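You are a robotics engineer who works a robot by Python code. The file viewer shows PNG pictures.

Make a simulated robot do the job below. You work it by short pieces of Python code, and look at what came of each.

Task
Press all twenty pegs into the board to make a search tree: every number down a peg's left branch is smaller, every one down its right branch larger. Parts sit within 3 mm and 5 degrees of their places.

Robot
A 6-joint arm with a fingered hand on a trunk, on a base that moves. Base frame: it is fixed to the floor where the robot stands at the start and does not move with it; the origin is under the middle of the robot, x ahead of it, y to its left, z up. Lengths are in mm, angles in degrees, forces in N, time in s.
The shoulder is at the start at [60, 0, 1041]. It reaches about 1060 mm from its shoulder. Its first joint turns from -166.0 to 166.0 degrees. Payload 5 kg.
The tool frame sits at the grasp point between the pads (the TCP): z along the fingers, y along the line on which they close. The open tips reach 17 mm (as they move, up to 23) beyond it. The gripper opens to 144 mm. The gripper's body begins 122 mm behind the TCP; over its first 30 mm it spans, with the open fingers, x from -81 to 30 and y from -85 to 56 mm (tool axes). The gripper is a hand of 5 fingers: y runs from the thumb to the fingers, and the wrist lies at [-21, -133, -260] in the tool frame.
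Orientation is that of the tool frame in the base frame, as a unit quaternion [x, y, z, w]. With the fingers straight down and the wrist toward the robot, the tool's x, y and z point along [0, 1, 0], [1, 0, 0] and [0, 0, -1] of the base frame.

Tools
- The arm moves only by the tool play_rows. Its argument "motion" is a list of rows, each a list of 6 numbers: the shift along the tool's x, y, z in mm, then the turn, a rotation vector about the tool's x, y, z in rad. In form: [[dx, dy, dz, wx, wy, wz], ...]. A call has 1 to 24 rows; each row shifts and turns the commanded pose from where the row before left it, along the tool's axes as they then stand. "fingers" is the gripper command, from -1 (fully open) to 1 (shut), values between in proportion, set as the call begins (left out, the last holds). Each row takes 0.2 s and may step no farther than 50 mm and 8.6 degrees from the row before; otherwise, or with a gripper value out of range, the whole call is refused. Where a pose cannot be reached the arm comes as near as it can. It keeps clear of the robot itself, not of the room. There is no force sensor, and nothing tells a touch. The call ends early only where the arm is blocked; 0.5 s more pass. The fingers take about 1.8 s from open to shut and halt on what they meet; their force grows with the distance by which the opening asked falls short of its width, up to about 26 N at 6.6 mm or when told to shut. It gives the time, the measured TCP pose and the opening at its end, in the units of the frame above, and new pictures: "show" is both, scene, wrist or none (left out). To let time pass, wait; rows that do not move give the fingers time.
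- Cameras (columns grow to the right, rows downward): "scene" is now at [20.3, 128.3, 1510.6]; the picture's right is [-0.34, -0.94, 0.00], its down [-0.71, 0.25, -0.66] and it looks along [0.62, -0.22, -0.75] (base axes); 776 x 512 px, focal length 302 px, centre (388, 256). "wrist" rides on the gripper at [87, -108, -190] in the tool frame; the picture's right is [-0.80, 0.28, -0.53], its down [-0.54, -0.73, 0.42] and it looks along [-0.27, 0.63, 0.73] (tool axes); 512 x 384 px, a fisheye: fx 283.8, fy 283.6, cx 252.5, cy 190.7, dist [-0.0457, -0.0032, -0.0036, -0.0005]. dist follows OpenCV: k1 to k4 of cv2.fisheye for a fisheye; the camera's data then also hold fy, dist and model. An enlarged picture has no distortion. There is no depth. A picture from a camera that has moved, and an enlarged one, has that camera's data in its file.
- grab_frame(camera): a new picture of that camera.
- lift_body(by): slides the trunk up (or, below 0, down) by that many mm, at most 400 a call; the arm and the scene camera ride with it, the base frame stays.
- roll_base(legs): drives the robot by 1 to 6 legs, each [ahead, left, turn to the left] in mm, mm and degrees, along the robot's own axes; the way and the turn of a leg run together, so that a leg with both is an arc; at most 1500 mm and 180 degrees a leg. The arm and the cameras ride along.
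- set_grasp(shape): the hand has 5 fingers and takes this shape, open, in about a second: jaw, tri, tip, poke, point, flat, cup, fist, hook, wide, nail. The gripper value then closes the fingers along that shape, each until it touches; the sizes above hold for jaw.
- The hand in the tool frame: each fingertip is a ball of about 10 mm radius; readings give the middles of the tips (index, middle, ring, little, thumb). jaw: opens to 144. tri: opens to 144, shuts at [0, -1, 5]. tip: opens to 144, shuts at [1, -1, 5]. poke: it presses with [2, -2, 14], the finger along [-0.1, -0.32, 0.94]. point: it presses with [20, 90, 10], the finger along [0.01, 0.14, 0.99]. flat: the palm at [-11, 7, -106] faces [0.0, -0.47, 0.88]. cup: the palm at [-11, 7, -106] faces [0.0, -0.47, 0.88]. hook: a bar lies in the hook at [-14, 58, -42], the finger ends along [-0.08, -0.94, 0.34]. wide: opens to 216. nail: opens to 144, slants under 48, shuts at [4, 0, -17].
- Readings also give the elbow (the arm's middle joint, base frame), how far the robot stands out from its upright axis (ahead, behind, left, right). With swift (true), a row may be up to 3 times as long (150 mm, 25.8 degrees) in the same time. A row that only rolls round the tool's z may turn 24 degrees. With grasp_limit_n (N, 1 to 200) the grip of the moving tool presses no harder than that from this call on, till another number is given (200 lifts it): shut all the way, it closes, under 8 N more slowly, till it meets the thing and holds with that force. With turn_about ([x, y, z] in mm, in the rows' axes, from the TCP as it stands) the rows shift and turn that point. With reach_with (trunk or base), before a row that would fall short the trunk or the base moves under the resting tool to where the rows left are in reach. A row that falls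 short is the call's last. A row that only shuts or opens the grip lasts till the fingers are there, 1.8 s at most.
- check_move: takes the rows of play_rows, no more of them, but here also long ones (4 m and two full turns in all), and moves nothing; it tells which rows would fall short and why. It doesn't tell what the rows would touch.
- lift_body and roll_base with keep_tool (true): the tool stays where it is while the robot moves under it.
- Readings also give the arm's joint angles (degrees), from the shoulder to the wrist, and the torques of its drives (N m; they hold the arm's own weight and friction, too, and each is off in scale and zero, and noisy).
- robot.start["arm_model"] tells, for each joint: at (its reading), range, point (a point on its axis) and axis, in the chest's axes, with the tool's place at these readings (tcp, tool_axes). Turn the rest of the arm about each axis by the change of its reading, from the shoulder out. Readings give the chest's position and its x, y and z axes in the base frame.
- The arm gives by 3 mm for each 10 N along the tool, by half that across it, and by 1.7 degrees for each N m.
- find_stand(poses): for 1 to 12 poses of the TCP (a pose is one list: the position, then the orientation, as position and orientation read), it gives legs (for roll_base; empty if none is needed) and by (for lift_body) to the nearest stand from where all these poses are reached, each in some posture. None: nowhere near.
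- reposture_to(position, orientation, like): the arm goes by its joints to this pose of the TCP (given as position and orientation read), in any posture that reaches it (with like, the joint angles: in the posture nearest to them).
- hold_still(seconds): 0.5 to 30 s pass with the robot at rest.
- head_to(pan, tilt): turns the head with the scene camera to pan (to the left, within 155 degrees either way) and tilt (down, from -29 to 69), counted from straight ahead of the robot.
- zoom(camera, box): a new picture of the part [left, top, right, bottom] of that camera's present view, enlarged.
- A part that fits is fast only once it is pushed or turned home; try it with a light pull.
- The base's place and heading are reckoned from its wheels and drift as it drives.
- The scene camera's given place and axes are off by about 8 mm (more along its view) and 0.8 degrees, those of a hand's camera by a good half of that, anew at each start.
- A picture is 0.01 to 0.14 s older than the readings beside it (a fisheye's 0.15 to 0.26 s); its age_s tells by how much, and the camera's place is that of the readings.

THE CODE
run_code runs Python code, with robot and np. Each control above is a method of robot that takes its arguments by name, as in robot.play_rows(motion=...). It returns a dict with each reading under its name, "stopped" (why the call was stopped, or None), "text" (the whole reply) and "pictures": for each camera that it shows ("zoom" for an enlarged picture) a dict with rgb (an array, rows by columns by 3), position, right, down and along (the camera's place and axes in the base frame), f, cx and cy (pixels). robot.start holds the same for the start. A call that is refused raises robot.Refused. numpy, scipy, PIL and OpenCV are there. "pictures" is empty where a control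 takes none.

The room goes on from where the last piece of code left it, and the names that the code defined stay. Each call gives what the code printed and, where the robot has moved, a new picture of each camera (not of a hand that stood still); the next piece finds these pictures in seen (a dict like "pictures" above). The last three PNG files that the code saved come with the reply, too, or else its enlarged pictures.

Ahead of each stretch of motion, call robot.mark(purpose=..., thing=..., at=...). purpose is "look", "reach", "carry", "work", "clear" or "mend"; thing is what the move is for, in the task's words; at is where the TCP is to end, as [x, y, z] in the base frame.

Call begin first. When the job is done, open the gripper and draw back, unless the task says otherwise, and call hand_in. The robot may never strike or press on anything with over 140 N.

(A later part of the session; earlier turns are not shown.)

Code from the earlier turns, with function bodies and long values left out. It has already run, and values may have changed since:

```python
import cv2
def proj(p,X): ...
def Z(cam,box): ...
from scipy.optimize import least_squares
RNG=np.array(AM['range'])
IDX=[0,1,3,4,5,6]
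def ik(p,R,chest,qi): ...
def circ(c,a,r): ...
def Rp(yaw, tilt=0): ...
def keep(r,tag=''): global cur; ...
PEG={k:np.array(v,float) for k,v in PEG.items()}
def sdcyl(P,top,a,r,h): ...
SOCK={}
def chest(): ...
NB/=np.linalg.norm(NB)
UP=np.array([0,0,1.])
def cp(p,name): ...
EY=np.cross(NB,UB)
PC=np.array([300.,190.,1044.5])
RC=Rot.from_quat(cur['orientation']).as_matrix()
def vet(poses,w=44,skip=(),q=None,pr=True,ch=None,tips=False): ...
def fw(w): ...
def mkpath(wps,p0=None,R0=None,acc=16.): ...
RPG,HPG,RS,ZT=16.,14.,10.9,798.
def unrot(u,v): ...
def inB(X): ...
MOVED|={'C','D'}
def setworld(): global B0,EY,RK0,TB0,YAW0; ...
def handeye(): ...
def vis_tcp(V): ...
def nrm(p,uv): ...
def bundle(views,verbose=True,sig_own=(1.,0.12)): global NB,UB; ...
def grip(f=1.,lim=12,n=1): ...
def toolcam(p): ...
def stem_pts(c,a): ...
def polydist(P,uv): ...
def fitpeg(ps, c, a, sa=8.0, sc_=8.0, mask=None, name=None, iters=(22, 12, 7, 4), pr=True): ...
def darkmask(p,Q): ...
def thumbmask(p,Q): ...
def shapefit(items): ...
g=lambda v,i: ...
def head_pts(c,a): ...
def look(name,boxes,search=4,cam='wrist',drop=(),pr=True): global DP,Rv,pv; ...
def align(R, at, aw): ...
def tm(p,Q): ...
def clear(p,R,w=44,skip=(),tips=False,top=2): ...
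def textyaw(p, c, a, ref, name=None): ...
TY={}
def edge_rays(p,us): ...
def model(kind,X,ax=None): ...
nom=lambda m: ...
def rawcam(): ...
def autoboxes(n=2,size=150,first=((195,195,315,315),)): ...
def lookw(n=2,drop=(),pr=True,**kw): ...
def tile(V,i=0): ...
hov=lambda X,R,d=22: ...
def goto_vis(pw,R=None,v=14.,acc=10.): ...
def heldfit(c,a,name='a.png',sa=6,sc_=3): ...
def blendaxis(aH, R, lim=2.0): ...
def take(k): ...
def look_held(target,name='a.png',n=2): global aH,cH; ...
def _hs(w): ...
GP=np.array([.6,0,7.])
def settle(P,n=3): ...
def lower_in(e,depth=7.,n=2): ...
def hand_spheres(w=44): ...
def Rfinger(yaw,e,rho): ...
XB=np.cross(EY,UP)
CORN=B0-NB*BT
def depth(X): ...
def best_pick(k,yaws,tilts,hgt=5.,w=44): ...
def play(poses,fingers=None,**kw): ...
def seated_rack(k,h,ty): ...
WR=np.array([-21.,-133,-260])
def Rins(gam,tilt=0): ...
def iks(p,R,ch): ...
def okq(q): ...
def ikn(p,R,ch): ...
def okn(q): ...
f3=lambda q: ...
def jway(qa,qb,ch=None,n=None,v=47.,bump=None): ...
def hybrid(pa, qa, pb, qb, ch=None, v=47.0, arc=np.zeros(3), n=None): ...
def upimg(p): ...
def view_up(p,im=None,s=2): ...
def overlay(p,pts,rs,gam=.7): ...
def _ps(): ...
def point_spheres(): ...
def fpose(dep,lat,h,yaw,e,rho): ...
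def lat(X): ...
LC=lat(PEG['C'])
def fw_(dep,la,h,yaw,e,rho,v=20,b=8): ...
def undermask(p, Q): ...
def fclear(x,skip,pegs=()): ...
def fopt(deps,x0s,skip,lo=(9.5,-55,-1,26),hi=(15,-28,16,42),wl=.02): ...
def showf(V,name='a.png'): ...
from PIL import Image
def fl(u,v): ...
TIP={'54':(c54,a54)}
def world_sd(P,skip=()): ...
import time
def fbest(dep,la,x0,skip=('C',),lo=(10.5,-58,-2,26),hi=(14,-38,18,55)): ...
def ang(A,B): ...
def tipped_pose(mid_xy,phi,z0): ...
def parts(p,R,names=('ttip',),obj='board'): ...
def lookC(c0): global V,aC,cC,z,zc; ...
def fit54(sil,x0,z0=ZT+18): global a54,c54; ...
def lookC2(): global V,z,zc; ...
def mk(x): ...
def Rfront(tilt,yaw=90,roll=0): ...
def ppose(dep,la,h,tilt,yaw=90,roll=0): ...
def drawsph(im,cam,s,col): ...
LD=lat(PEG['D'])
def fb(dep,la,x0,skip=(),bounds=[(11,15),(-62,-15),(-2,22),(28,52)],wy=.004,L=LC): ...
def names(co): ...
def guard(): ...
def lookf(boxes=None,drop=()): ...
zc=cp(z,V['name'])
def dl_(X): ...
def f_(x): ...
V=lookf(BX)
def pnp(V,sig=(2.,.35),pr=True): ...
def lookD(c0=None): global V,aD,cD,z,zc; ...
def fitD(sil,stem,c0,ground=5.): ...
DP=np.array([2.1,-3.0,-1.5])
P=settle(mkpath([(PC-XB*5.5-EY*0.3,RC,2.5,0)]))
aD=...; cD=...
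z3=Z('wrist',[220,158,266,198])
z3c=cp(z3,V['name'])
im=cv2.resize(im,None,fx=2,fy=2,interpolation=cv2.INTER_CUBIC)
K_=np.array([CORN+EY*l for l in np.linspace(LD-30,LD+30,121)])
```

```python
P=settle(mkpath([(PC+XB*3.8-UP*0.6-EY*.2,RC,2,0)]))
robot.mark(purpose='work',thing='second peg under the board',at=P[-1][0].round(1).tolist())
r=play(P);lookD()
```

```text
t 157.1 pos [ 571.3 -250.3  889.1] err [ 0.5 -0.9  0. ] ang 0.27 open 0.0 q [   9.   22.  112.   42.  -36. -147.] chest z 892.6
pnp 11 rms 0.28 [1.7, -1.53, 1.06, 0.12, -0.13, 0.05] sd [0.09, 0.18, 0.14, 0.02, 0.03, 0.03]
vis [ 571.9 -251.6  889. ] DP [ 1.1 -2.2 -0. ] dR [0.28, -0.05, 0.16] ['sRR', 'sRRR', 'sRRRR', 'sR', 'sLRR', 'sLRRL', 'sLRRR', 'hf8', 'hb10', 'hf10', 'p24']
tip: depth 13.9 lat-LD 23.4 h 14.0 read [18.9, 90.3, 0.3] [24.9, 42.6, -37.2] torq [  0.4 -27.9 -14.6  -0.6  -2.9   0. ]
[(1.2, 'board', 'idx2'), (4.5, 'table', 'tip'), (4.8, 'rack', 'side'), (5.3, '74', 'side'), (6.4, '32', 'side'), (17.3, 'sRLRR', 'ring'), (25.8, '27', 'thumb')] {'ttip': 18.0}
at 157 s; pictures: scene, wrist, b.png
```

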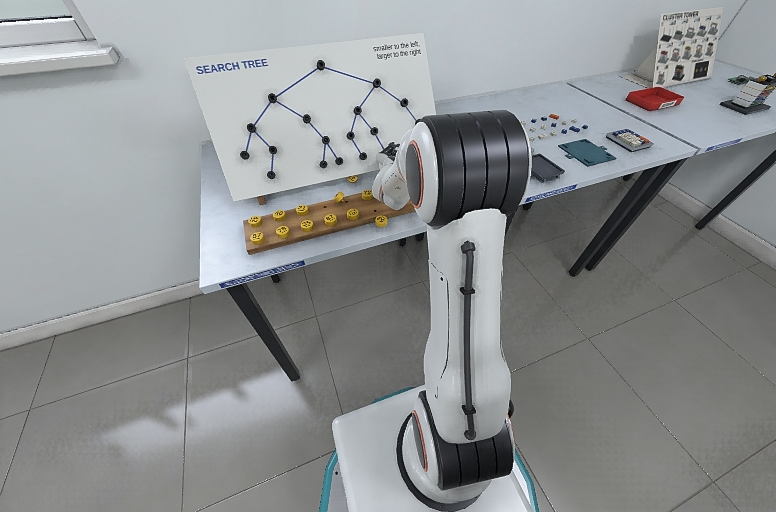

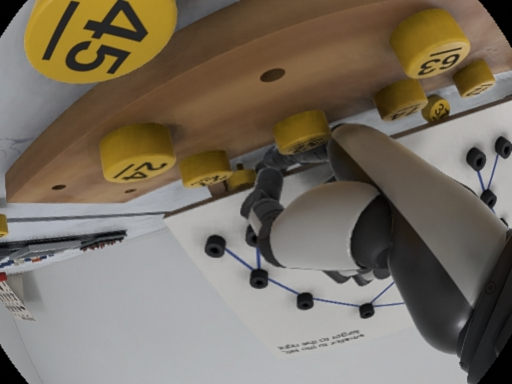

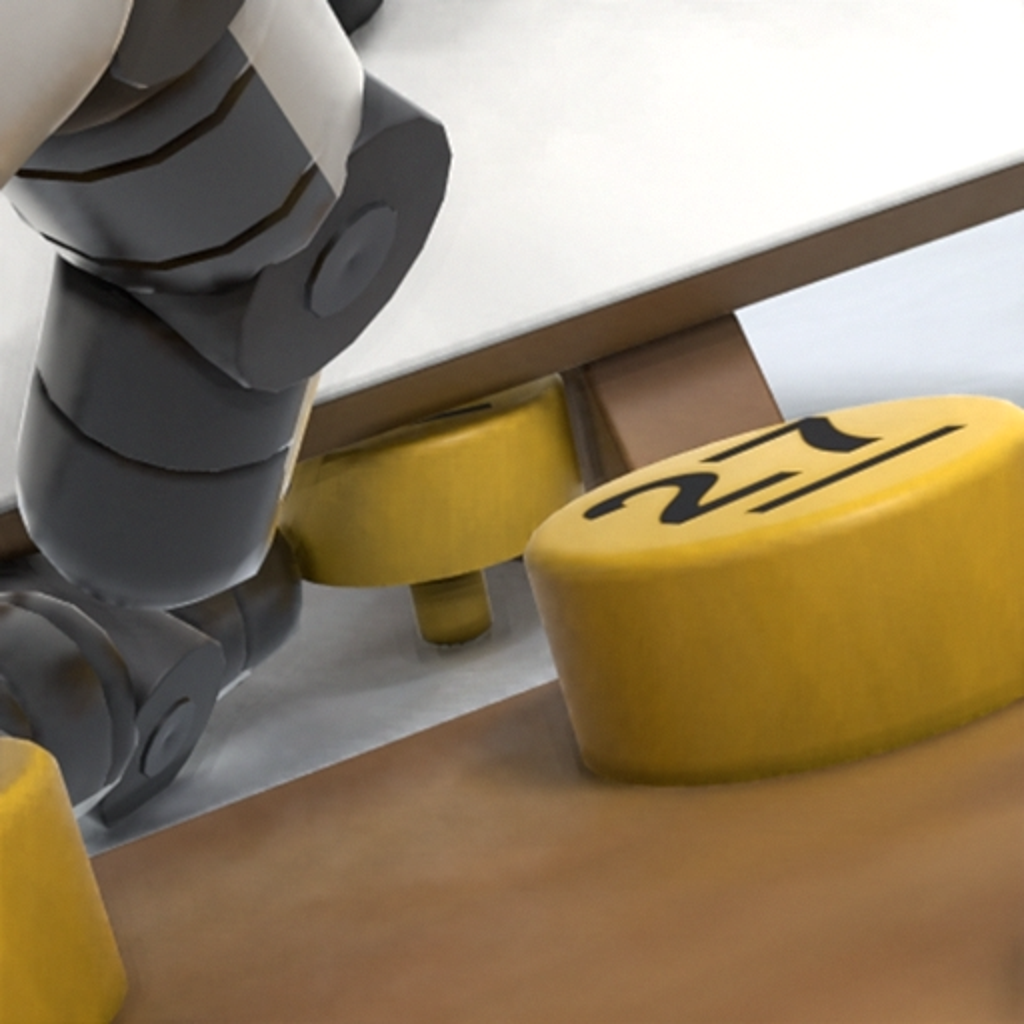

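```python
def showD():
    z3=Z('wrist',[220,158,266,198]);z3c=cp(z3,V['name'])
    im=np.clip(z3['rgb']*1.7,0,255).astype(np.uint8);im=cv2.resize(im,None,fx=2,fy=2,interpolation=cv2.INTER_CUBIC)
    for q in proj(z3c,np.vstack([circ(cD-.4*aD,aD,15.5),circ(cD-14*aD,aD,15.9),circ(cD-26*aD,aD,3.5)]))[::2]:cv2.circle(im,(int(2*q[0]),int(2*q[1])),1,(255,0,0),-1)
    Image.fromarray(im[::-1,::-1]).save('a.png')
    print('corner gap',sdcyl(K_,cD,aD,15.9,14).min())
cD,aD=fitD([(565,390),(574,435),(582,480),(522,555),(483,570),(412,584),(360,587),(312,582)],[(414,596),(423,635),(452,645),(493,626),(485,580)],cD+[1,0,0]);showD()
```

```text
face [10.6 -0.7 26.1] foot [14.7 -0.   0.5] tilt fwd/right [9.1 1.6] [ 0.1  0.  -0.6  0.1  0.5 -0.2 -0.5  0.2 -0.6 -0.6  0.   0.4 -1.2 -0.2  1.1  0.2] sd [0.6 0.2 0.1 0.4 0.3]
corner gap 0.8282912812107749
at 157 s; pictures: a.png
```

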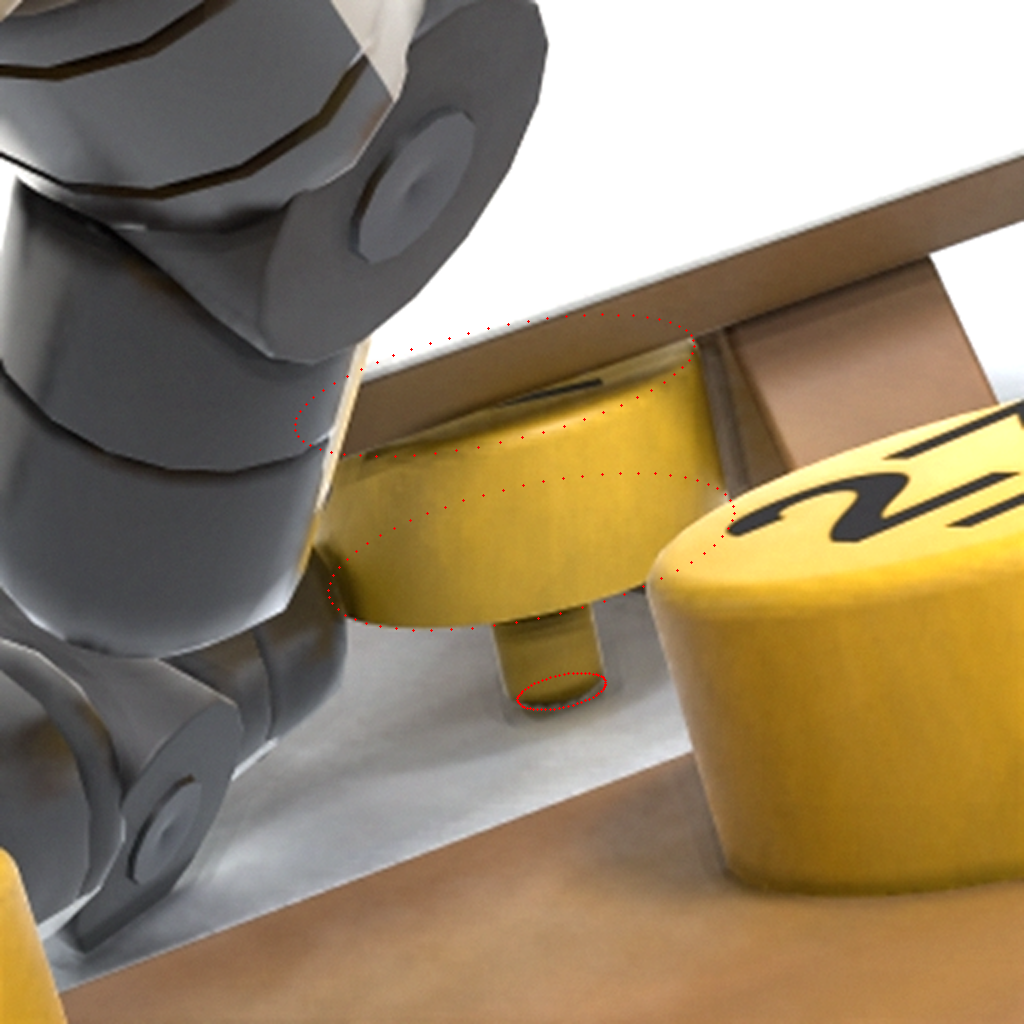

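```python
P=settle(mkpath([(PC+XB*0.8-UP*1.0,RC,1.5,0.2),(PC+XB*2.2-UP*1.3,RC,1.5,0)]))
robot.mark(purpose='work',thing='second peg under the board',at=P[-1][0].round(1).tolist())
r=play(P);lookD()
```

```text
t 158.3 pos [ 575.1 -250.3  886.7] err [ 2.1 -1.  -1.1] ang 0.31 open 0.0 q [   9.   22.  111.   42.  -36. -146.] chest z 892.6
pnp 11 rms 0.26 [1.81, -1.45, 0.25, 0.02, -0.11, 0.09] sd [0.08, 0.18, 0.14, 0.02, 0.03, 0.03]
vis [ 575.1 -251.5  887.3] DP [ 2.1 -2.1 -0.5] dR [0.39, -0.07, 0.21] ['sRR', 'sRRR', 'sRRRR', 'sR', 'sLRR', 'sLRRL', 'sLRRR', 'hf8', 'hb10', 'hf10', 'p24']
tip: depth 17.1 lat-LD 23.6 h 12.3 read [19.4, 89.1, -0.6] [24.9, 42.6, -37.2] torq [  1.  -27.9 -14.2  -0.5  -2.7  -0.1]
[(2.7, 'board', 'idx2'), (2.8, 'table', 'tip'), (3.3, 'rack', 'side'), (4.8, '74', 'side'), (7.0, '32', 'side'), (14.3, 'sRLRR', 'ring'), (23.7, '45', 'cam')] {'ttip': 14.8}
at 158 s; pictures: scene, wrist, b.png
```

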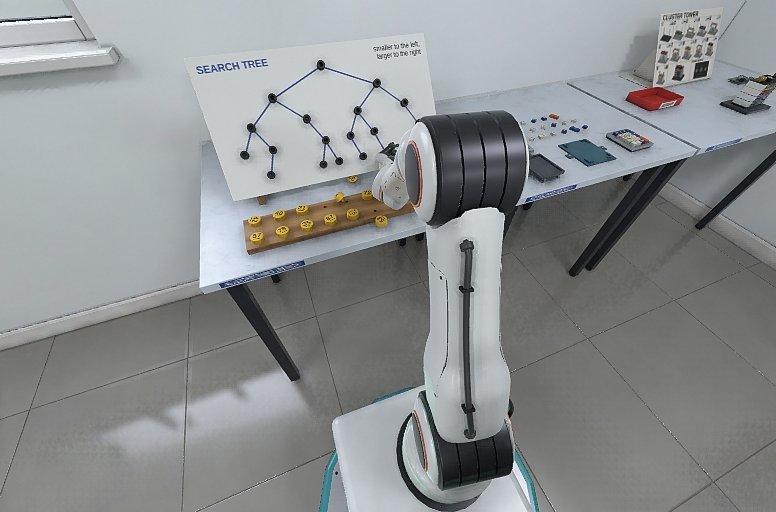

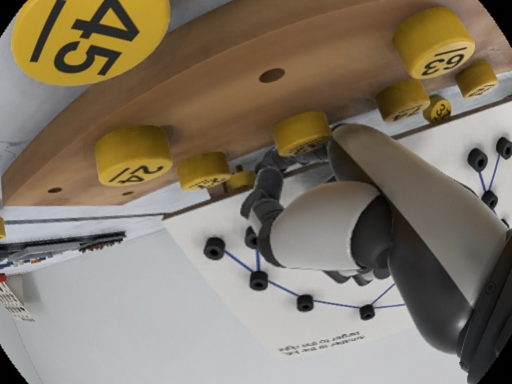

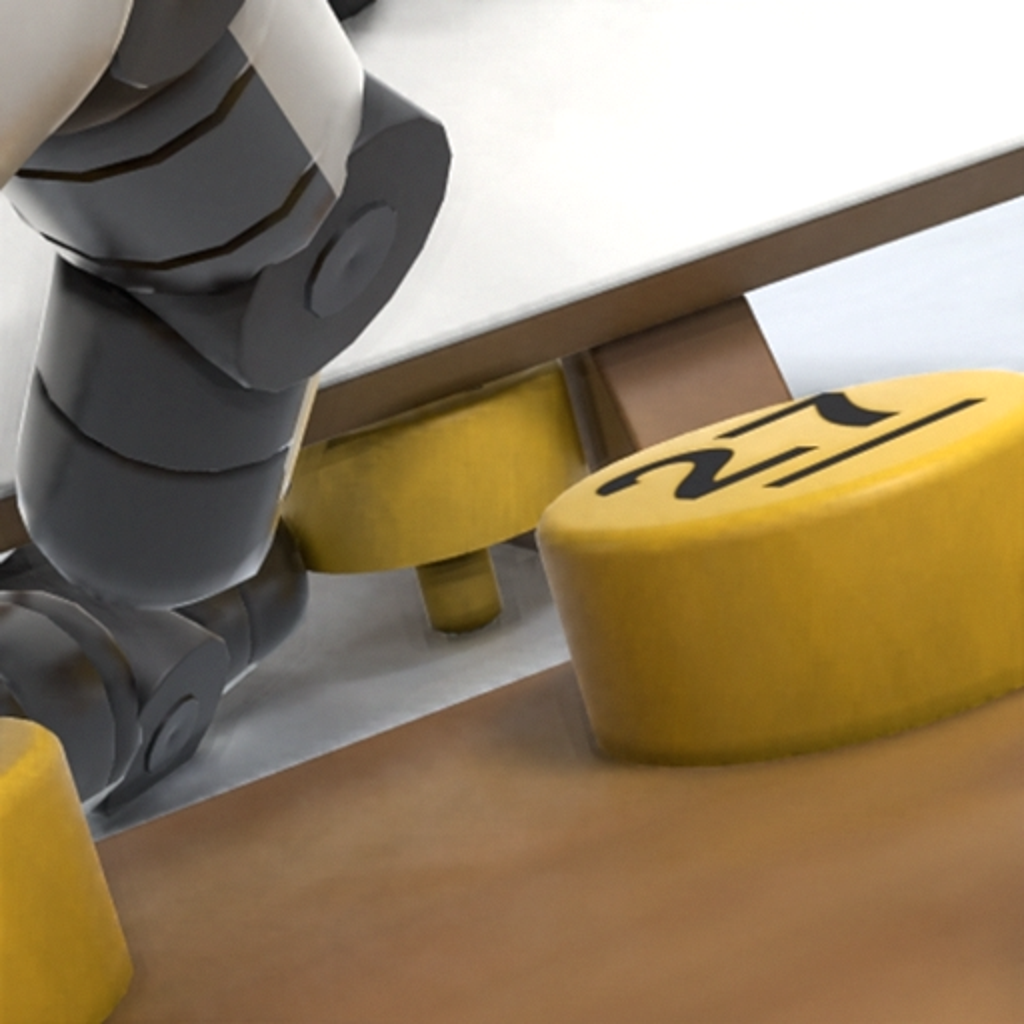

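```python
cD,aD=fitD([(563,372),(575,420),(587,468),(535,524),(490,546),(416,566),(360,573),(315,571)],[(420,580),(433,624),(462,632),(502,612),(493,560)],cD+[1,0,0]);showD()
for dep,dl,h,yaw,e,rho in[(33.8,20,13,-51,.3,40.5),(33.8,12,13,-52,.3,40),(33,6,13,-53,.3,40),(29.4,3,13,-54,.3,41),(21,7,13,-54,.6,43),(13,11,13,-54,1.5,43),(3,15,13,-53,4,42)]:
    p,R=fpose(dep,LD+dl,h,yaw,e,rho);print(dep,dl,clear(p,R,top=8,tips=True,skip=['D']))
```

```text
face [12.5 -0.1 26.2] foot [15.  -0.4  0.3] tilt fwd/right [ 5.7 -0.7] [ 0.4 -0.1 -0.5 -0.7  0.7  0.3 -0.2 -0.2 -0.2 -0.3  0.2  0.2 -0.5 -0.1  0.7 -0.1] sd [0.6 0.2 0.1 0.4 0.3]
corner gap 0.5588509006921195
33.8 20 [(-0.4, 'board', 'ttip'), (3.0, 'table', 'idx2'), (3.1, 'sRLRR', 'ring'), (5.8, '45', 'cam'), (6.1, 'rack', 'side'), (6.7, '74', 'side'), (7.6, '32', 'side'), (28.2, 'foot', 'tip')]
33.8 12 [(-0.5, 'board', 'ttip'), (2.7, '45', 'cam'), (3.0, 'table', 'idx2'), (5.3, '32', 'side'), (5.3, 'sRLRR', 'ring'), (5.8, 'rack', 'side'), (11.0, '74', 'side'), (20.2, 'foot', 'tip')]
33 6 [(-0.0, 'board', 'ttip'), (2.2, '45', 'cam'), (3.0, 'table', 'idx2'), (3.4, '32', 'side'), (5.8, 'rack', 'side'), (7.6, 'sRLRR', 'ring'), (14.1, '74', 'side'), (14.2, 'foot', 'tip')]
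29.4 3 [(1.8, 'board', 'idx3'), (2.9, '32', 'side'), (3.0, 'table', 'idx2'), (6.2, '45', 'cam'), (6.4, 'rack', 'side'), (9.0, 'sRLRR', 'ring'), (11.2, 'foot', 'tip'), (14.6, '74', 'side')]
21 7 [(1.8, '32', 'side'), (2.3, 'board', 'idx2'), (3.2, 'table', 'idx2'), (3.5, 'rack', 'side'), (12.1, '74', 'side'), (12.7, 'sRLRR', 'ring'), (15.2, 'foot', 'tip'), (16.3, '45', 'cam')]
13 11 [(2.3, 'board', 'idx2'), (2.7, '32', 'side'), (3.0, 'rack', 'side'), (3.5, 'table', 'tip'), (9.4, '74', 'side'), (18.4, 'sRLRR', 'ring'), (19.2, 'foot', 'tip'), (21.8, '27', 'thumb')]
3 15 [(0.1, '32', 'side'), (2.6, 'board', 'tip'), (3.5, 'table', 'tip'), (5.1, 'rack', 'idx3'), (10.8, '74', 'side'), (17.9, '27', 'thumb'), (23.2, 'foot', 'tip'), (28.7, 'sRLRR', 'ring')]
at 158 s; pictures: a.png
```

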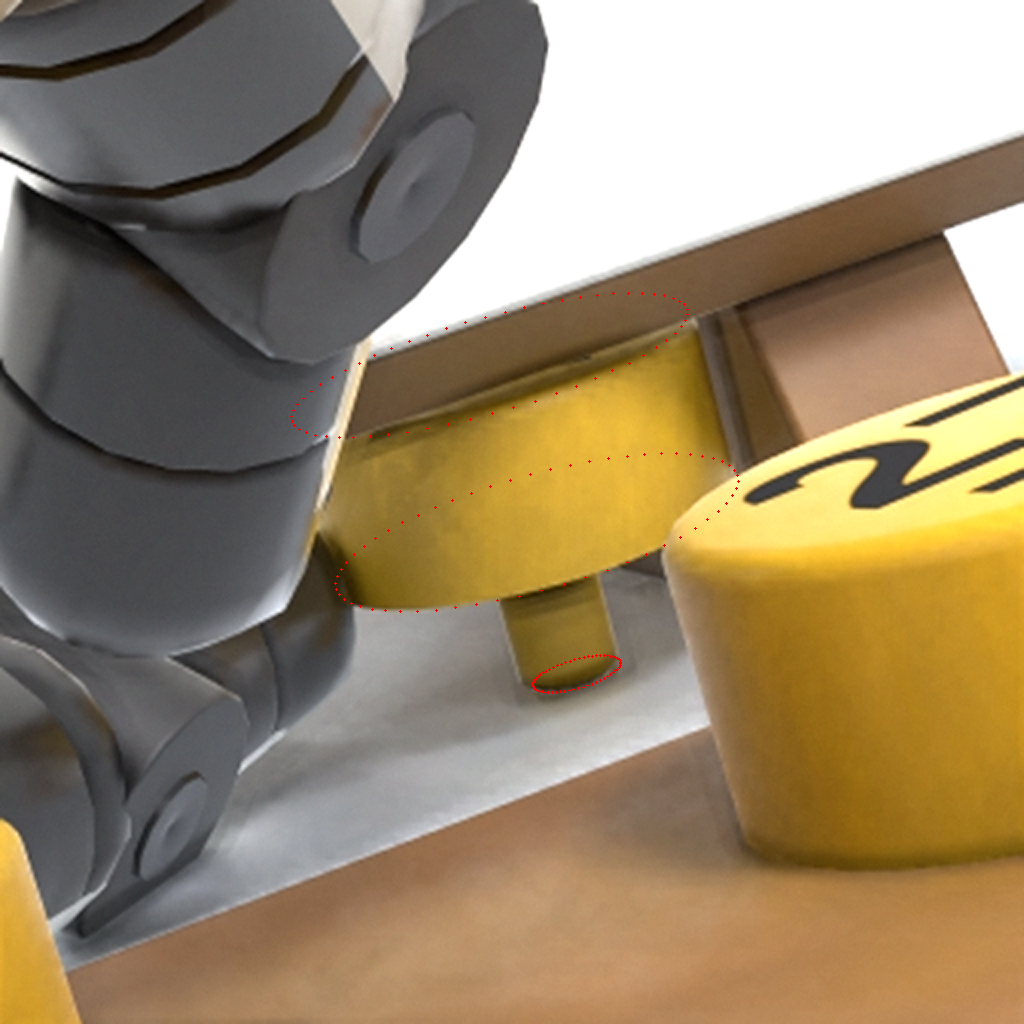

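```python
DP=np.array([2.1,-2.6,-1.3])
W=[fw_(17.1,LD+27.8,13.0,-50,1.3,44.5,2.5,1),fw_(26,LD+27.5,13.6,-50,0.6,43.3,7,3),fw_(33.8,LD+21,13.9,-51,0,40.8,6,2),fw_(33.8,LD+16,13.8,-51.5,0,40.8,3,1),fw_(32.3,LD+11.5,13.7,-52,0,40.8,2,0)]
P=settle(mkpath(W))
Q,E,Wc=vet([(p+DP,R) for p,R in P],tips=True,skip=['D']);print([parts(p+DP,R,('cam',),'45')['cam'] for p,R in P])
robot.mark(purpose='work',thing='second peg under the board',at=P[-1][0].round(1).tolist())
r=play(P);lookD()
```

```text
13 rows; ik err 0.0 max dq [0. 1. 1. 1. 1. 2.] min|J6| 36 end [  10.   25.  109.   42.  -40. -141.] 
   clear [(-0.8, 'board', 'ttip', 6), (2.1, '74', 'side', 1), (2.4, 'rack', 'side', 0), (2.5, 'table', 'tip', 0)]
[23.9, 25.1, 21.2, 16.0, 11.9, 7.9, 6.1, 5.4, 5.0, 4.7, 4.7, 4.7, 4.7]
t 161.0 pos [ 583.7 -260.4  883.8] err [ 0.2 -0.6 -2.7] ang 0.39 open 0.0 q [  10.   25.  109.   41.  -40. -141.] chest z 892.5
drop hb10 30.1
pnp 9 rms 0.21 [1.52, -1.28, 0.81, 0.09, -0.11, 0.03] sd [0.09, 0.15, 0.14, 0.02, 0.03, 0.02]
vis [ 585.2 -261.3  884.3] DP [ 1.7 -1.5 -2.2] dR [0.31, 0.12, 0.42] ['sRR', 'sRRR', 'sRRRR', 'sR', 'sLR', 'sLRR', 'sLRRR', 'hf8', 'hf10']
tip: depth 31.7 lat-LD 13.4 h 12.8 read [18.8, 90.0, 0.2] [25.2, 44.1, -38.1] torq [  1.6 -29.6 -14.7  -0.5  -3.1  -0. ]
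[(1.4, 'board', 'ttip'), (2.8, 'table', 'idx2'), (4.8, '45', 'cam'), (5.1, '32', 'side'), (6.1, 'rack', 'side'), (6.3, 'sRLRR', 'ring'), (10.4, '74', 'side')] {'ttip': 1.4}
at 161 s; pictures: scene, wrist, b.png
```

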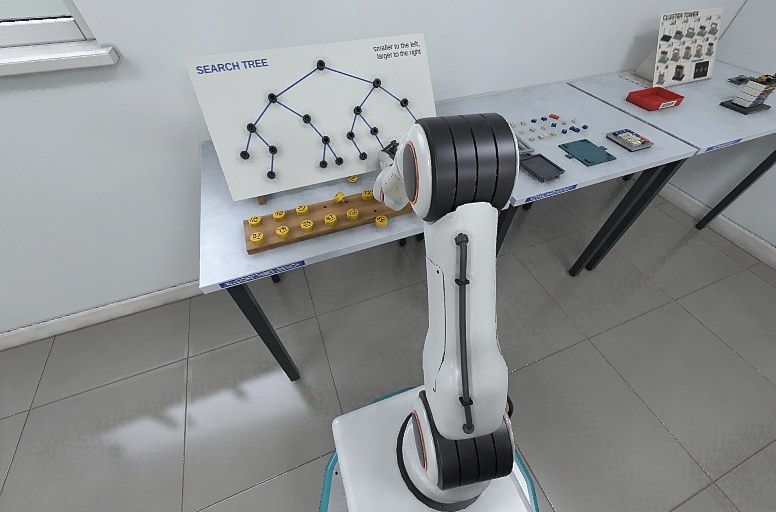

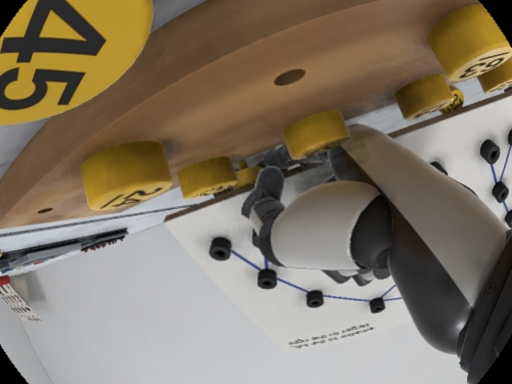

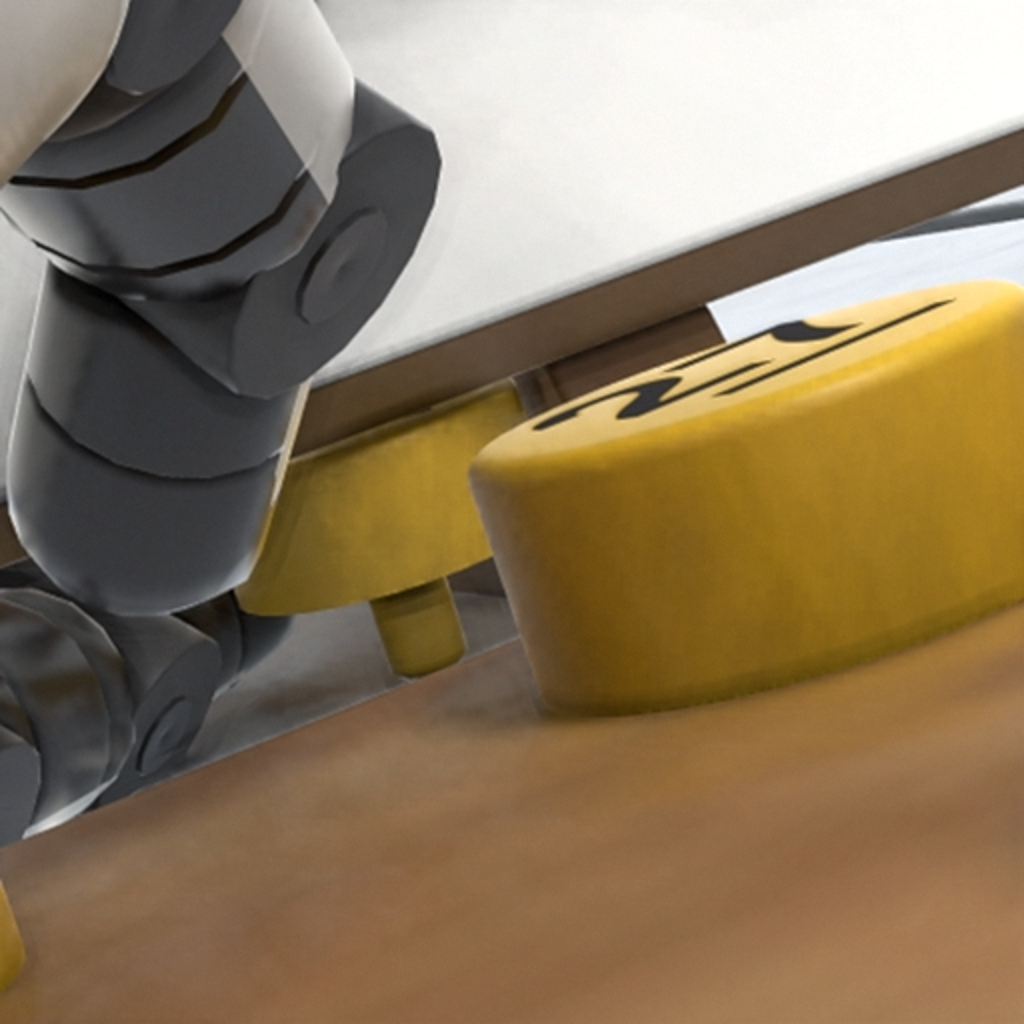

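```python
cD,aD=fitD([(517,390),(522,410),(488,558),(446,577),(370,600),(310,612),(262,616),(243,609)],[(375,615),(394,668),(425,676),(466,651),(452,595)],cD+[0,0,0]);showD()
print(np.array(cur['position'])-PC)
```

```text
face [11.9  0.2 26.2] foot [14.5 -0.3  0.3] tilt fwd/right [ 5.6 -1.1] [ 0.4 -0.3  0.3  0.5 -0.5 -0.7  0.4  0.6 -0.4 -1.1  0.1 -0.5 -0.8 -0.   0.7 -0.1] sd [0.7 0.2 0.1 0.4 0.3]
corner gap 0.3940486667729673
[ 0.2 -0.6 -2.7]
at 161 s; pictures: a.png
```

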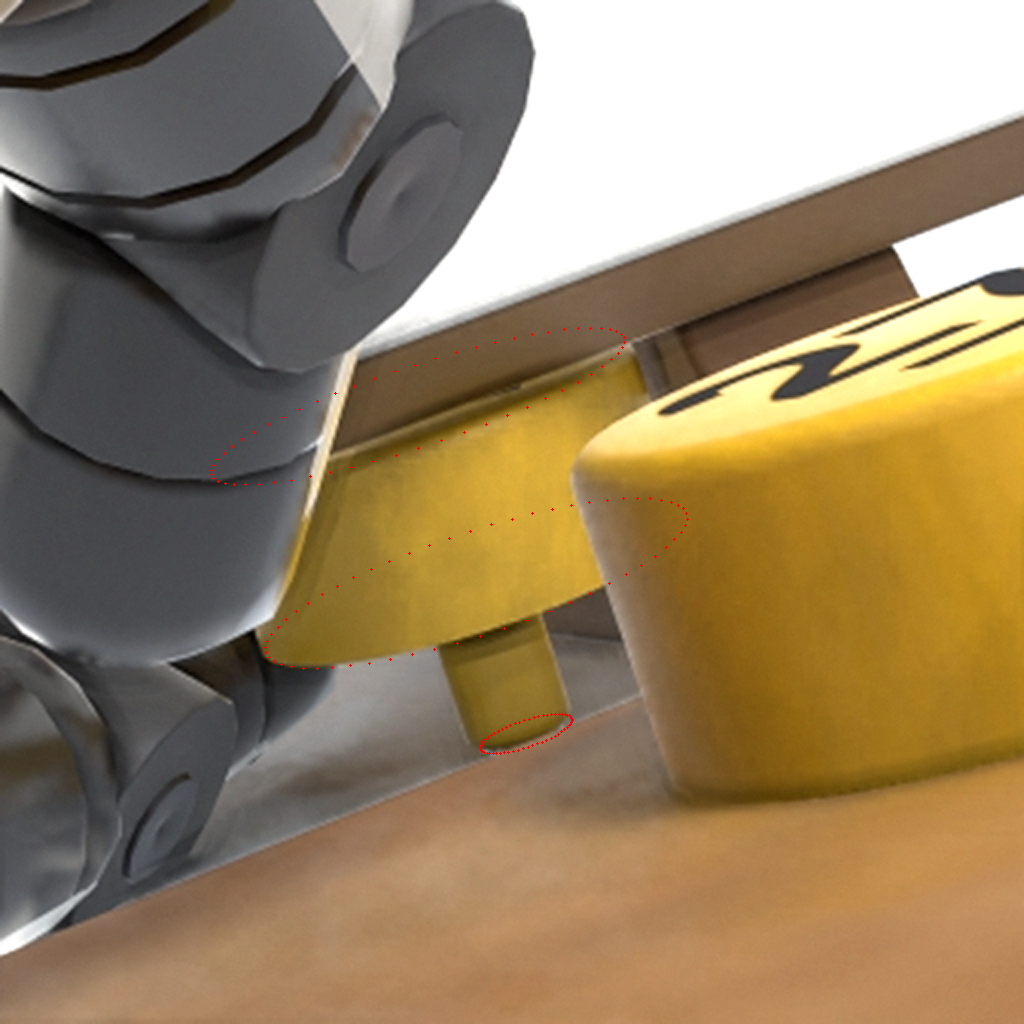

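```python
DP=np.array([2.0,-2.4,-1.7])
W=[fw_(33.3,LD+17.5,13.3,-52,0,40.8,3,.5),fw_(33.3,LD+18.5,15.0,-53,-.8,40.8,2,.3),fw_(33.3,LD+13,14.8,-54,-.8,40.8,3,1),fw_(29,LD+9,14.4,-55,-.6,41,2.5,2),fw_(23,LD+9.5,14.0,-55,-.2,41.5,2.5,0)]
P=settle(mkpath(W))
Q,E,Wc=vet([(p+DP,R) for p,R in P],tips=True,skip=['D']);print([parts(p+DP,R,('cam',),'45')['cam'] for p,R in P],[parts(p+DP,R,('side',),'32')['side'] for p,R in P])
robot.mark(purpose='work',thing='second peg under the board',at=P[-1][0].round(1).tolist())
r=play(P);lookD()
```

```text
15 rows; ik err 0.0 max dq [0. 0. 0. 1. 1. 1.] min|J6| 40 end [   8.   25.  109.   49.  -43. -146.] 
   clear [(-0.9, 'board', 'ttip', 6), (1.4, 'sRLRR', 'ring', 5), (3.0, 'table', 'idx2', 0), (4.2, 'rack', 'side', 11)]
[5.7, 7.0, 7.7, 8.4, 9.1, 9.5, 9.1, 9.2, 9.9, 11.0, 12.5, 14.3, 14.3, 14.3, 14.3] [6.5, 7.8, 8.4, 8.9, 9.5, 9.7, 9.3, 8.7, 7.7, 6.7, 5.7, 5.0, 5.0, 5.0, 5.0]
t 164.8 pos [ 575.8 -260.9  884.8] err [ 1.8 -2.1 -3. ] ang 0.30 open 136.2 q [   8.   25.  109.   50.  -43. -146.] chest z 892.6
drop hb10 20.3
pnp 8 rms 0.18 [1.27, -1.31, 0.02, 0.03, -0.15, 0.12] sd [0.09, 0.18, 0.14, 0.02, 0.03, 0.03]
vis [ 576.5 -262.3  885.2] DP [ 2.6 -3.6 -2.6] dR [0.32, -0.17, -0.11] ['sRR', 'sRRR', 'sRRRR', 'sR', 'sLRR', 'sLRRR', 'hf8', 'hf10']
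tip: depth 23.8 lat-LD 8.6 h 13.3 read [19.1, 89.0, -0.7] [25.2, 44.1, -38.1] torq [ -0.6 -28.9 -14.5  -0.7  -2.8  -0. ]
[(2.2, 'board', 'idx2'), (3.0, 'table', 'idx2'), (4.4, 'rack', 'side'), (4.6, '32', 'side'), (7.5, '74', 'side'), (9.9, 'sRLRR', 'ring'), (12.9, '45', 'cam')] {'ttip': 7.9}
at 165 s; pictures: scene, wrist, b.png
```

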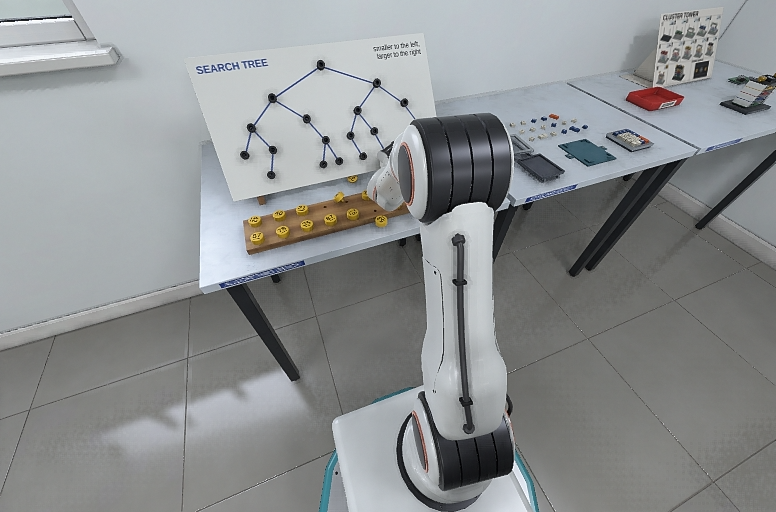

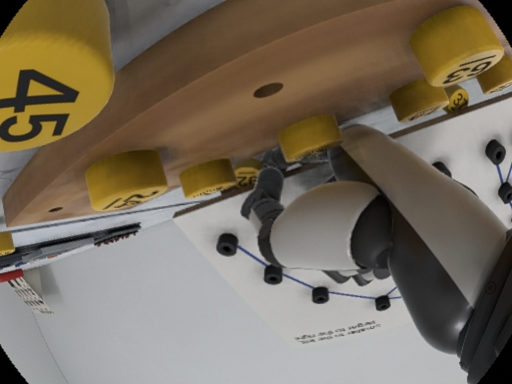

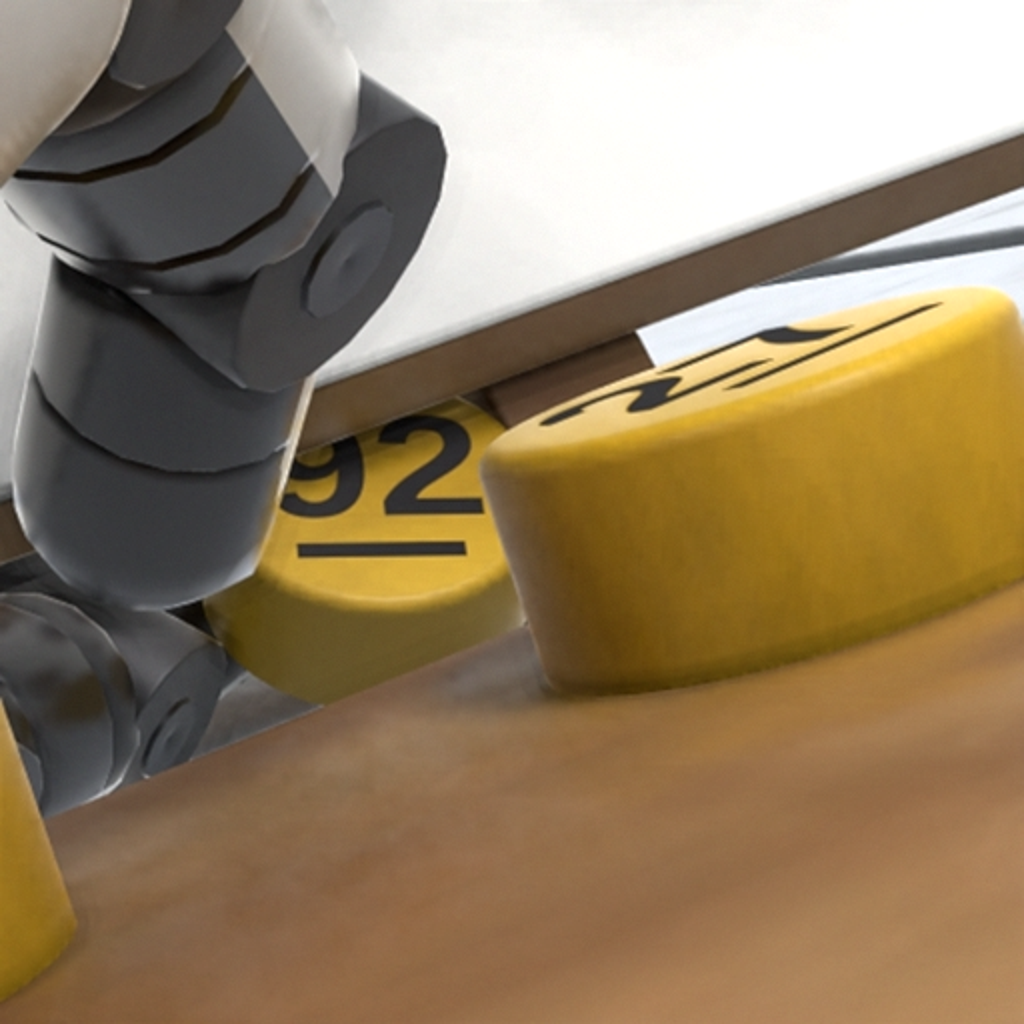

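```python
rimp=np.array([fl(*q) for q in [(460,397),(488,412),(505,570),(470,596),(420,610),(360,610),(305,596),(268,572)]])
silp=np.array([fl(*q) for q in [(206,607),(216,640),(250,675),(290,696),(320,704),(522,624)]])
def mk(x):
    a=np.array([np.sin(x[3])*np.cos(x[4]),np.sin(x[3])*np.sin(x[4]),np.cos(x[3])]);return np.array(x[:3]),a
def f_(x):
    c,a=mk(x);low=min(head_pts(c,a)[:,2].min(),stem_pts(c,a)[:,2].min())
    return np.r_[polydist(rimp,proj(zc,circ(c-.4*a,a,15.5))),polydist(silp,proj(zc,head_pts(c,a))),(low-ZT)*5]
s_=least_squares(f_,[605,-256,821,.7,np.pi]);cD,aD=mk(s_.x);print(dl_(cD),dl_(cD-26*aD),aD.round(3),np.degrees(s_.x[3:]),s_.fun.round(1),'corner gap',sdcyl(K_,cD,aD,15.9,14).min())
TIP['92']=(cD,aD);PEG.pop('D',None);MOVED|={'C','D'}
ORDER='LLL LL LLRL LLR L LR LRRL LRR LRRR T RLL RLLR RL RLR RLRR R RR RRRL RRR RRRR'.split()
NUMS=sorted([21,24,27,32,35,42,45,48,53,54,57,63,72,74,75,78,83,87,37,92])
GOAL={str(n):k for n,k in zip(NUMS,ORDER)};print(GOAL)
def inorder(k):
    ch=lambda s:(k if k!='T' else '')+s
    return (inorder(ch('L')) if ch('L') in SOCK else [])+[k]+(inorder(ch('R')) if ch('R') in SOCK else [])
print(inorder('T')==ORDER,{k:SOCK[k].round(0).tolist() for k in ORDER})
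x=[13,-54,0.5,42];OUT=[]
for dep,dl in[(22,17),(15,25),(6,30),(-4,33),(-16,36)]:
    o=fb(dep,LD+dl,x,wy=.02,L=LD);OUT.append(o);x=np.array(o[2:])+[0,1.5,2.5,0]
```

```text
[-5.6 -0.1 21. ] [12.6  1.5  2.5] [-0.7 -0.1  0.7] [ 44.8 187. ] [-0.7  0.2 -1.1  0.6  0.7  0.5  0.5 -1.5 -1.9  0.9  1.   0.3 -0.7 -0.3 -0.9] corner gap -1.4148688916957022
{'21': 'LLL', '24': 'LL', '27': 'LLRL', '32': 'LLR', '35': 'L', '37': 'LR', '42': 'LRRL', '45': 'LRR', '48': 'LRRR', '53': 'T', '54': 'RLL', '57': 'RLLR', '63': 'RL', '72': 'RLR', '74': 'RLRR', '75': 'R', '78': 'RR', '83': 'RRRL', '87': 'RRR', '92': 'RRRR'}
True {'LLL': [634.0, 244.0, 933.0], 'LL': [672.0, 208.0, 985.0], 'LLRL': [599.0, 192.0, 880.0], 'LLR': [637.0, 169.0, 933.0], 'L': [712.0, 134.0, 1038.0], 'LR': [677.0, 58.0, 985.0], 'LRRL': [604.0, 42.0, 880.0], 'LRR': [642.0, 19.0, 933.0], 'LRRR': [606.0, -6.0, 880.0], 'T': [753.0, -15.0, 1090.0], 'RLL': [644.0, -56.0, 933.0], 'RLLR': [609.0, -81.0, 880.0], 'RL': [683.0, -93.0, 985.0], 'RLR': [647.0, -131.0, 933.0], 'RLRR': [611.0, -156.0, 880.0], 'R': [722.0, -166.0, 1038.0], 'RR': [688.0, -243.0, 985.0], 'RRRL': [615.0, -259.0, 880.0], 'RRR': [652.0, -281.0, 933.0], 'RRRR': [616.0, -307.0, 880.0]}
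22 17.0 [ 12.1 -55.1   1.   43.7] [(2.6, 'table', 'tip'), (2.8, 'board', 'idx2'), (3.4, 't92', 'tip'), (5.4, 'rack', 'side')]
15 25.0 [ 11.6 -52.9   3.8  45.5] [(2.1, 'table', 'tip'), (2.4, 'board', 'idx2'), (3.1, 't92', 'tip'), (5.4, '74', 'side')]
6 30.0 [ 12.2 -51.    5.2  46.5] [(2.7, 'table', 'tip'), (2.8, 'board', 'tip'), (3.9, 't92', 'tip'), (6.2, '74', 'side')]
-4 33.0 [ 13.1 -49.5   8.7  46.5] [(3.6, 'table', 'tip'), (3.7, 'board', 'tip'), (7.4, 't92', 'tip'), (9.3, '74', 'back')]
-16 36.0 [ 15.  -48.3  12.9  46.8] [(5.5, 'table', 'tip'), (8.4, 'board', 'tip'), (10.6, '32', 'idx3'), (12.5, 't92', 'tip')]
at 165 s; pictures: none, as the robot has not moved
```

```python
print(robot.start['text'][:1500])
print(TY)
TY.update({'21':-26,'48':-20,'72':-16,'42':-110,'75':-65})
def ikall(p,R,ch):
    w=p+R@WR-(ch+[60,0,0]);az=np.degrees(np.arctan2(w[1],w[0]));out=[]
    for j5,j6,j7 in([0,40,0],[-90,50,60],[90,50,-60],[0,-40,0],[70,-50,-90],[-70,-50,40],[0,-40,-90],[0,40,-90]):
        q,e=ik(p,R,ch,[-az,20,0,105,j5,j6,j7])
        if e<.5 and not any(np.abs(q-o).max()<2 for o in out):out.append(q)
    return out
t=time.time()
for dz,dx in((0,0),(150,0),(300,60)):
    ch=chest()+[dx,0,dz];print('dz',dz,dx)
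    for k in('72','24','35','87'):
        for gam in(-30,0,30):
            R=Rp(TY[k]+gam,0);a_=ikall(PEG[k]-[0,0,5]-R@GP,R,ch);R=Rins(gam);b_=ikall(SOCK[GOAL[k]]+NB*9-R@GP,R,ch)
            print(k,gam,[q[4:].round().astype(int).tolist() for q in a_],'|',[q[4:].round().astype(int).tolist() for q in b_])
print(time.time()-t)
```

```text
time_s: 0.0
position: [502.8, 191.7, 1193.1]
orientation: [0.707, 0.707, 0.0, 0.0]
opening: 143.8
shape: jaw
fingertips: [[9.3, 80.9, 4.8], [-16.0, 82.1, 5.9], [-39.2, 83.5, 0.5], [-61.7, 80.5, -26.1], [-0.3, -82.6, 2.8]]
joint angles: [-28.7, -15.1, 0.0, 101.9, -39.2, 71.9, 13.3]
joint torques: [-0.05, -13.8, -0.27, -16.37, -1.16, -2.06, -0.04]
elbow: [11.6, -26.4, 1393.9]
trunk travel left (down, up): [-450.0, 140.0]
robot x, y, heading: [-0.1, -0.5, -0.1]
stands out: [611.0, 319.0, 319.0, 319.0]
chest position: [-0.1, 0.6, 1041.2]
chest axes: [[1.0, 0.0, -0.0003], [0.0, 1.0, -0.0007], [0.0003, 0.0007, 1.0]]
head pan, tilt: [-19.8, 49.0]
{'57': -5.475234866513666, '78': 24.776780226945483, '35': 10.249134738115734, '87': 24.36897570278062, '54': -20.193639236868737, '63': 5.062966816089878, '24': 16.29110310308609, '74': 4.99700369470985, '32': 9.691320610270314, '27': 12.415690004965352, '21': -25.6, '48': -20.0, '72': -16.0, '53': 112.00880468235913, '45': 20.94113769915767, '83': 81.02538081052812, '42': -110.0}
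dz 0 0
72 -30 [[-53, 55, 56], [156, -55, -95]] | [[19, -43, 29]]
72 0 [[-23, 34, 13]] | [[-16, -52, 37], [136, 52, -171]]
72 30 [[16, 41, -54], [-142, -41, 147]] | [[-46, -60, 40]]
24 -30 [[8, 35, -36], [-154, -35, 162]] | [[79, -55, -14], [-131, 55, 137]]
24 0 [[23, 57, -86], [-127, -57, 124]] | [[41, -42, -15], [-161, 42, 144]]
24 30 [[14, 85, -119], [-117, -85, 110]] | [[-9, -30, -1]]
35 -30 [[-49, 46, 52], [155, -46, -104]] | [[75, -43, -22], [-127, 43, 136]]
35 0 [[-9, 31, -6]] | [[27, -30, -11]]
35 30 [[23, 45, -71], [-133, -45, 132]] | [[-37, -26, 24], [129, 26, -170]]
87 -30 [[-26, 32, 18]] | [[-9, -40, 50], [151, 40, -151]]
87 0 [[19, 38, -55], [-142, -38, 145]] | [[-35, -56, 55], [115, 56, -155]]
87 30 [[24, 62, -99], [-122, -62, 115]] | [[-57, -69, 56], [86, 69, -162]]
dz 150 0
72 -30 [[-64, 40, 81], [136, -40, -79]] | [[23, -64, 38]]
72 0 [[-39, 14, 41], [148, -14, -132]] | [[-5, -70, 33]]
72 30 [[43, 24, -74], [-125, -24, 117]] | [[-33, -71, 27]]
24 -30 [[37, 15, -56], [-135, -15, 132]] | [[70, -65, 7], [-145, 65, 152]]
24 0 [[41, 42, -101], [-117, -42, 101]] | [[38, -60, 2]]
24 30 [[25, 69, -126], [-117, -69, 92]] | [[2, -51, -3]]
35 -30 [[-69, 30, 84], [126, -30, -80]] | [[62, -55, 3], [-147, 55, 154]]
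35 0 [[-8, 6, 5]] | [[26, -50, 3]]
35 30 [[52, 29, -95], [-114, -29, 100]] | [[-15, -44, 8]]
87 -30 [[-58, 12, 63], [128, -11, -112]] | [[2, -59, 49], [150, 59, -163]]
87 0 [[55, 20, -85], [-115, -20, 105]] | [[-23, -68, 45]]
87 30 [[42, 47, -113], [-114, -47, 91]] | [[-47, -75, 42]]
dz 300 60
72 -30 [[-98, 31, 124], [98, -31, -40]] | [[29, -89, 49]]
72 0 [[32, -16, -14], [-156, 16, 157]] | [[4, -93, 34]]
72 30 [[-60, -21, 47], [110, 21, -144]] | [[-24, -87, 18]]
24 -30 [[-40, -18, 33], [131, 18, -156]] | [[71, -82, 28], [-156, 82, 161]]
24 0 [[71, 34, -135], [-91, -34, 62]] | [[45, -84, 16]]
24 30 [[39, 56, -141], [-111, -56, 68]] | [[14, -75, 0]]
35 -30 [[-117, 30, 140], [78, -30, -25]] | [[60, -74, 25], [-161, 74, 164]]
35 0 [[11, -22, 3]] | [[32, -75, 16]]
35 30 [[-59, -27, 40], [108, 27, -154]] | [[0, -67, 4]]
87 -30 [[32, -24, -6], [-160, 24, 161]] | [[8, -80, 52]]
87 0 [[-39, -25, 29], [129, 25, -164]] | [[-15, -86, 41]]
87 30 [[73, 37, -147], [-88, -37, 53]] | [[-40, -86, 30]]
27.995903253555298
at 165 s; pictures: none, as the robot has not moved
```

```python
print(RNG.tolist())
def ikneg(p,R,ch,ref=None):
    w=p+R@WR-(ch+[60,0,0]);az=np.degrees(np.arctan2(w[1],w[0]));out=[]
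    for j5,j6,j7 in([0,-45,0],[70,-50,-60],[-70,-50,60]):
        q,e=ik(p,R,ch,[-az,35,0,120,j5,j6,j7])
        if e<.5 and q[5]<0 and q[5]>-135:return q
    return None
t=time.time()
for dz,dx in((280,90),(280,160)):
    ch=chest()+[dx,0,dz];print('dz',dz,dx)
    for k in PEG:
        gam=np.clip(-TY[k]*.5,-55,45)
        R=Rp(TY[k]+gam,0);a_=ikneg(PEG[k]-[0,0,5]-R@GP,R,ch);R=Rins(gam);b_=ikneg(SOCK[GOAL[k]]+NB*9-R@GP,R,ch)
        print(k,round(gam),*[None if q is None else q[IDX].round().astype(int).tolist() for q in(a_,b_)])
    for la in(LC-60,LD+35):
        p,R=ppose(-3,la,13,60);print('front',ikneg(p,R,ch))
print(time.time()-t)
```

```text
[[-164.0, 164.0], [-84.0, 118.0], [0.0, 0.0], [2.0, 147.0], [-164.0, 164.0], [-164.0, 164.0], [-172.0, 172.0]]
dz 280 90
57 3 [-36, 31, 126, 80, -27, -32] [18, 56, 120, 12, -108, 33]
78 -12 [-23, 28, 132, 26, -21, -6] [29, 47, 107, -3, -80, 44]
35 -5 [-16, 26, 135, 26, -23, -5] [-14, 38, 114, 38, -76, 18]
87 -12 [-3, 26, 136, -10, -23, 14] [35, 54, 105, -6, -87, 46]
63 -3 [23, 28, 132, -42, -24, 31] [15, 43, 117, 8, -86, 33]
24 -8 [39, 35, 118, -83, -30, 58] [-25, 44, 114, 54, -86, 21]
74 -2 [19, 33, 121, -51, -18, 41] [27, 57, 116, 5, -104, 38]
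32 -5 [27, 36, 115, -73, -22, 57] [-21, 49, 119, 52, -97, 29]
27 -6 [34, 40, 108, -89, -26, 69] [-27, 57, 119, 62, -106, 37]
53 -55 [26, 33, 124, -100, -47, 50] [-8, 33, 105, 66, -56, 26]
45 -10 [41, 30, 130, -72, -33, 43] [-2, 48, 123, 37, -99, 38]
83 -41 [53, 55, 78, -116, -69, 77] [28, 55, 115, 19, -90, 60]
75 32 [-9, 27, 135, 74, -30, -21] [28, 43, 98, -37, -75, 27]
21 13 [-19, 32, 123, 74, -23, -34] [-25, 49, 117, 43, -92, 13]
42 45 [-39, 49, 90, 157, -70, -28] [11, 49, 122, -12, -91, -3]
48 10 [-26, 34, 119, 84, -25, -40] [10, 55, 123, 17, -109, 27]
72 8 [8, 31, 125, 4, -16, 4] [24, 50, 115, -4, -94, 30]
front [ 22.4  54.6   0.  108.2 -53.9 -70.9 -33.2]
front [ 39.3  62.4   0.   87.7 -73.9 -77.9 -16.1]
dz 280 160
57 3 [-42, 27, 135, 78, -31, -22] [22, 55, 130, 14, -119, 36]
78 -12 [-28, 23, 143, 30, -27, -2] [34, 42, 118, -4, -88, 45]
35 -5 [-20, 22, 146, 28, -30, 0] [-16, 32, 127, 43, -85, 22]
87 -12 None [41, 50, 115, -7, -95, 47]
63 -3 [28, 23, 142, -38, -29, 25] [18, 39, 128, 10, -95, 35]
24 -8 [45, 30, 127, -78, -33, 48] [-29, 40, 125, 61, -94, 27]
74 -2 [23, 28, 132, -41, -24, 30] [32, 56, 126, 5, -114, 39]
32 -5 [31, 31, 126, -63, -26, 44] [-25, 47, 130, 60, -107, 37]
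27 -6 [38, 34, 119, -80, -29, 56] [-32, 56, 128, 73, -116, 46]
53 -55 [31, 28, 135, -98, -46, 40] [-9, 25, 119, 65, -62, 33]
45 -10 [48, 26, 138, -71, -36, 36] [-2, 46, 134, 43, -112, 45]
83 -41 [58, 50, 88, -117, -67, 70] [33, 53, 124, 19, -100, 63]
75 32 [-12, 22, 146, 67, -34, -9] [32, 36, 110, -36, -81, 25]
21 13 [-23, 27, 134, 67, -28, -21] [-30, 46, 127, 52, -102, 19]
42 45 [-44, 43, 102, 156, -67, -22] [14, 47, 132, -10, -100, -4]
48 10 [-31, 29, 130, 78, -29, -27] [12, 55, 133, 22, -122, 31]
72 8 [10, 26, 137, 3, -23, 7] [29, 47, 126, -3, -103, 30]
front [ 26.1  51.2   0.  119.4 -52.4 -74.7 -40.1]
front [ 44.3  57.9   0.   99.  -74.6 -79.6 -23. ]
2.860121965408325
at 165 s; pictures: none, as the robot has not moved
```

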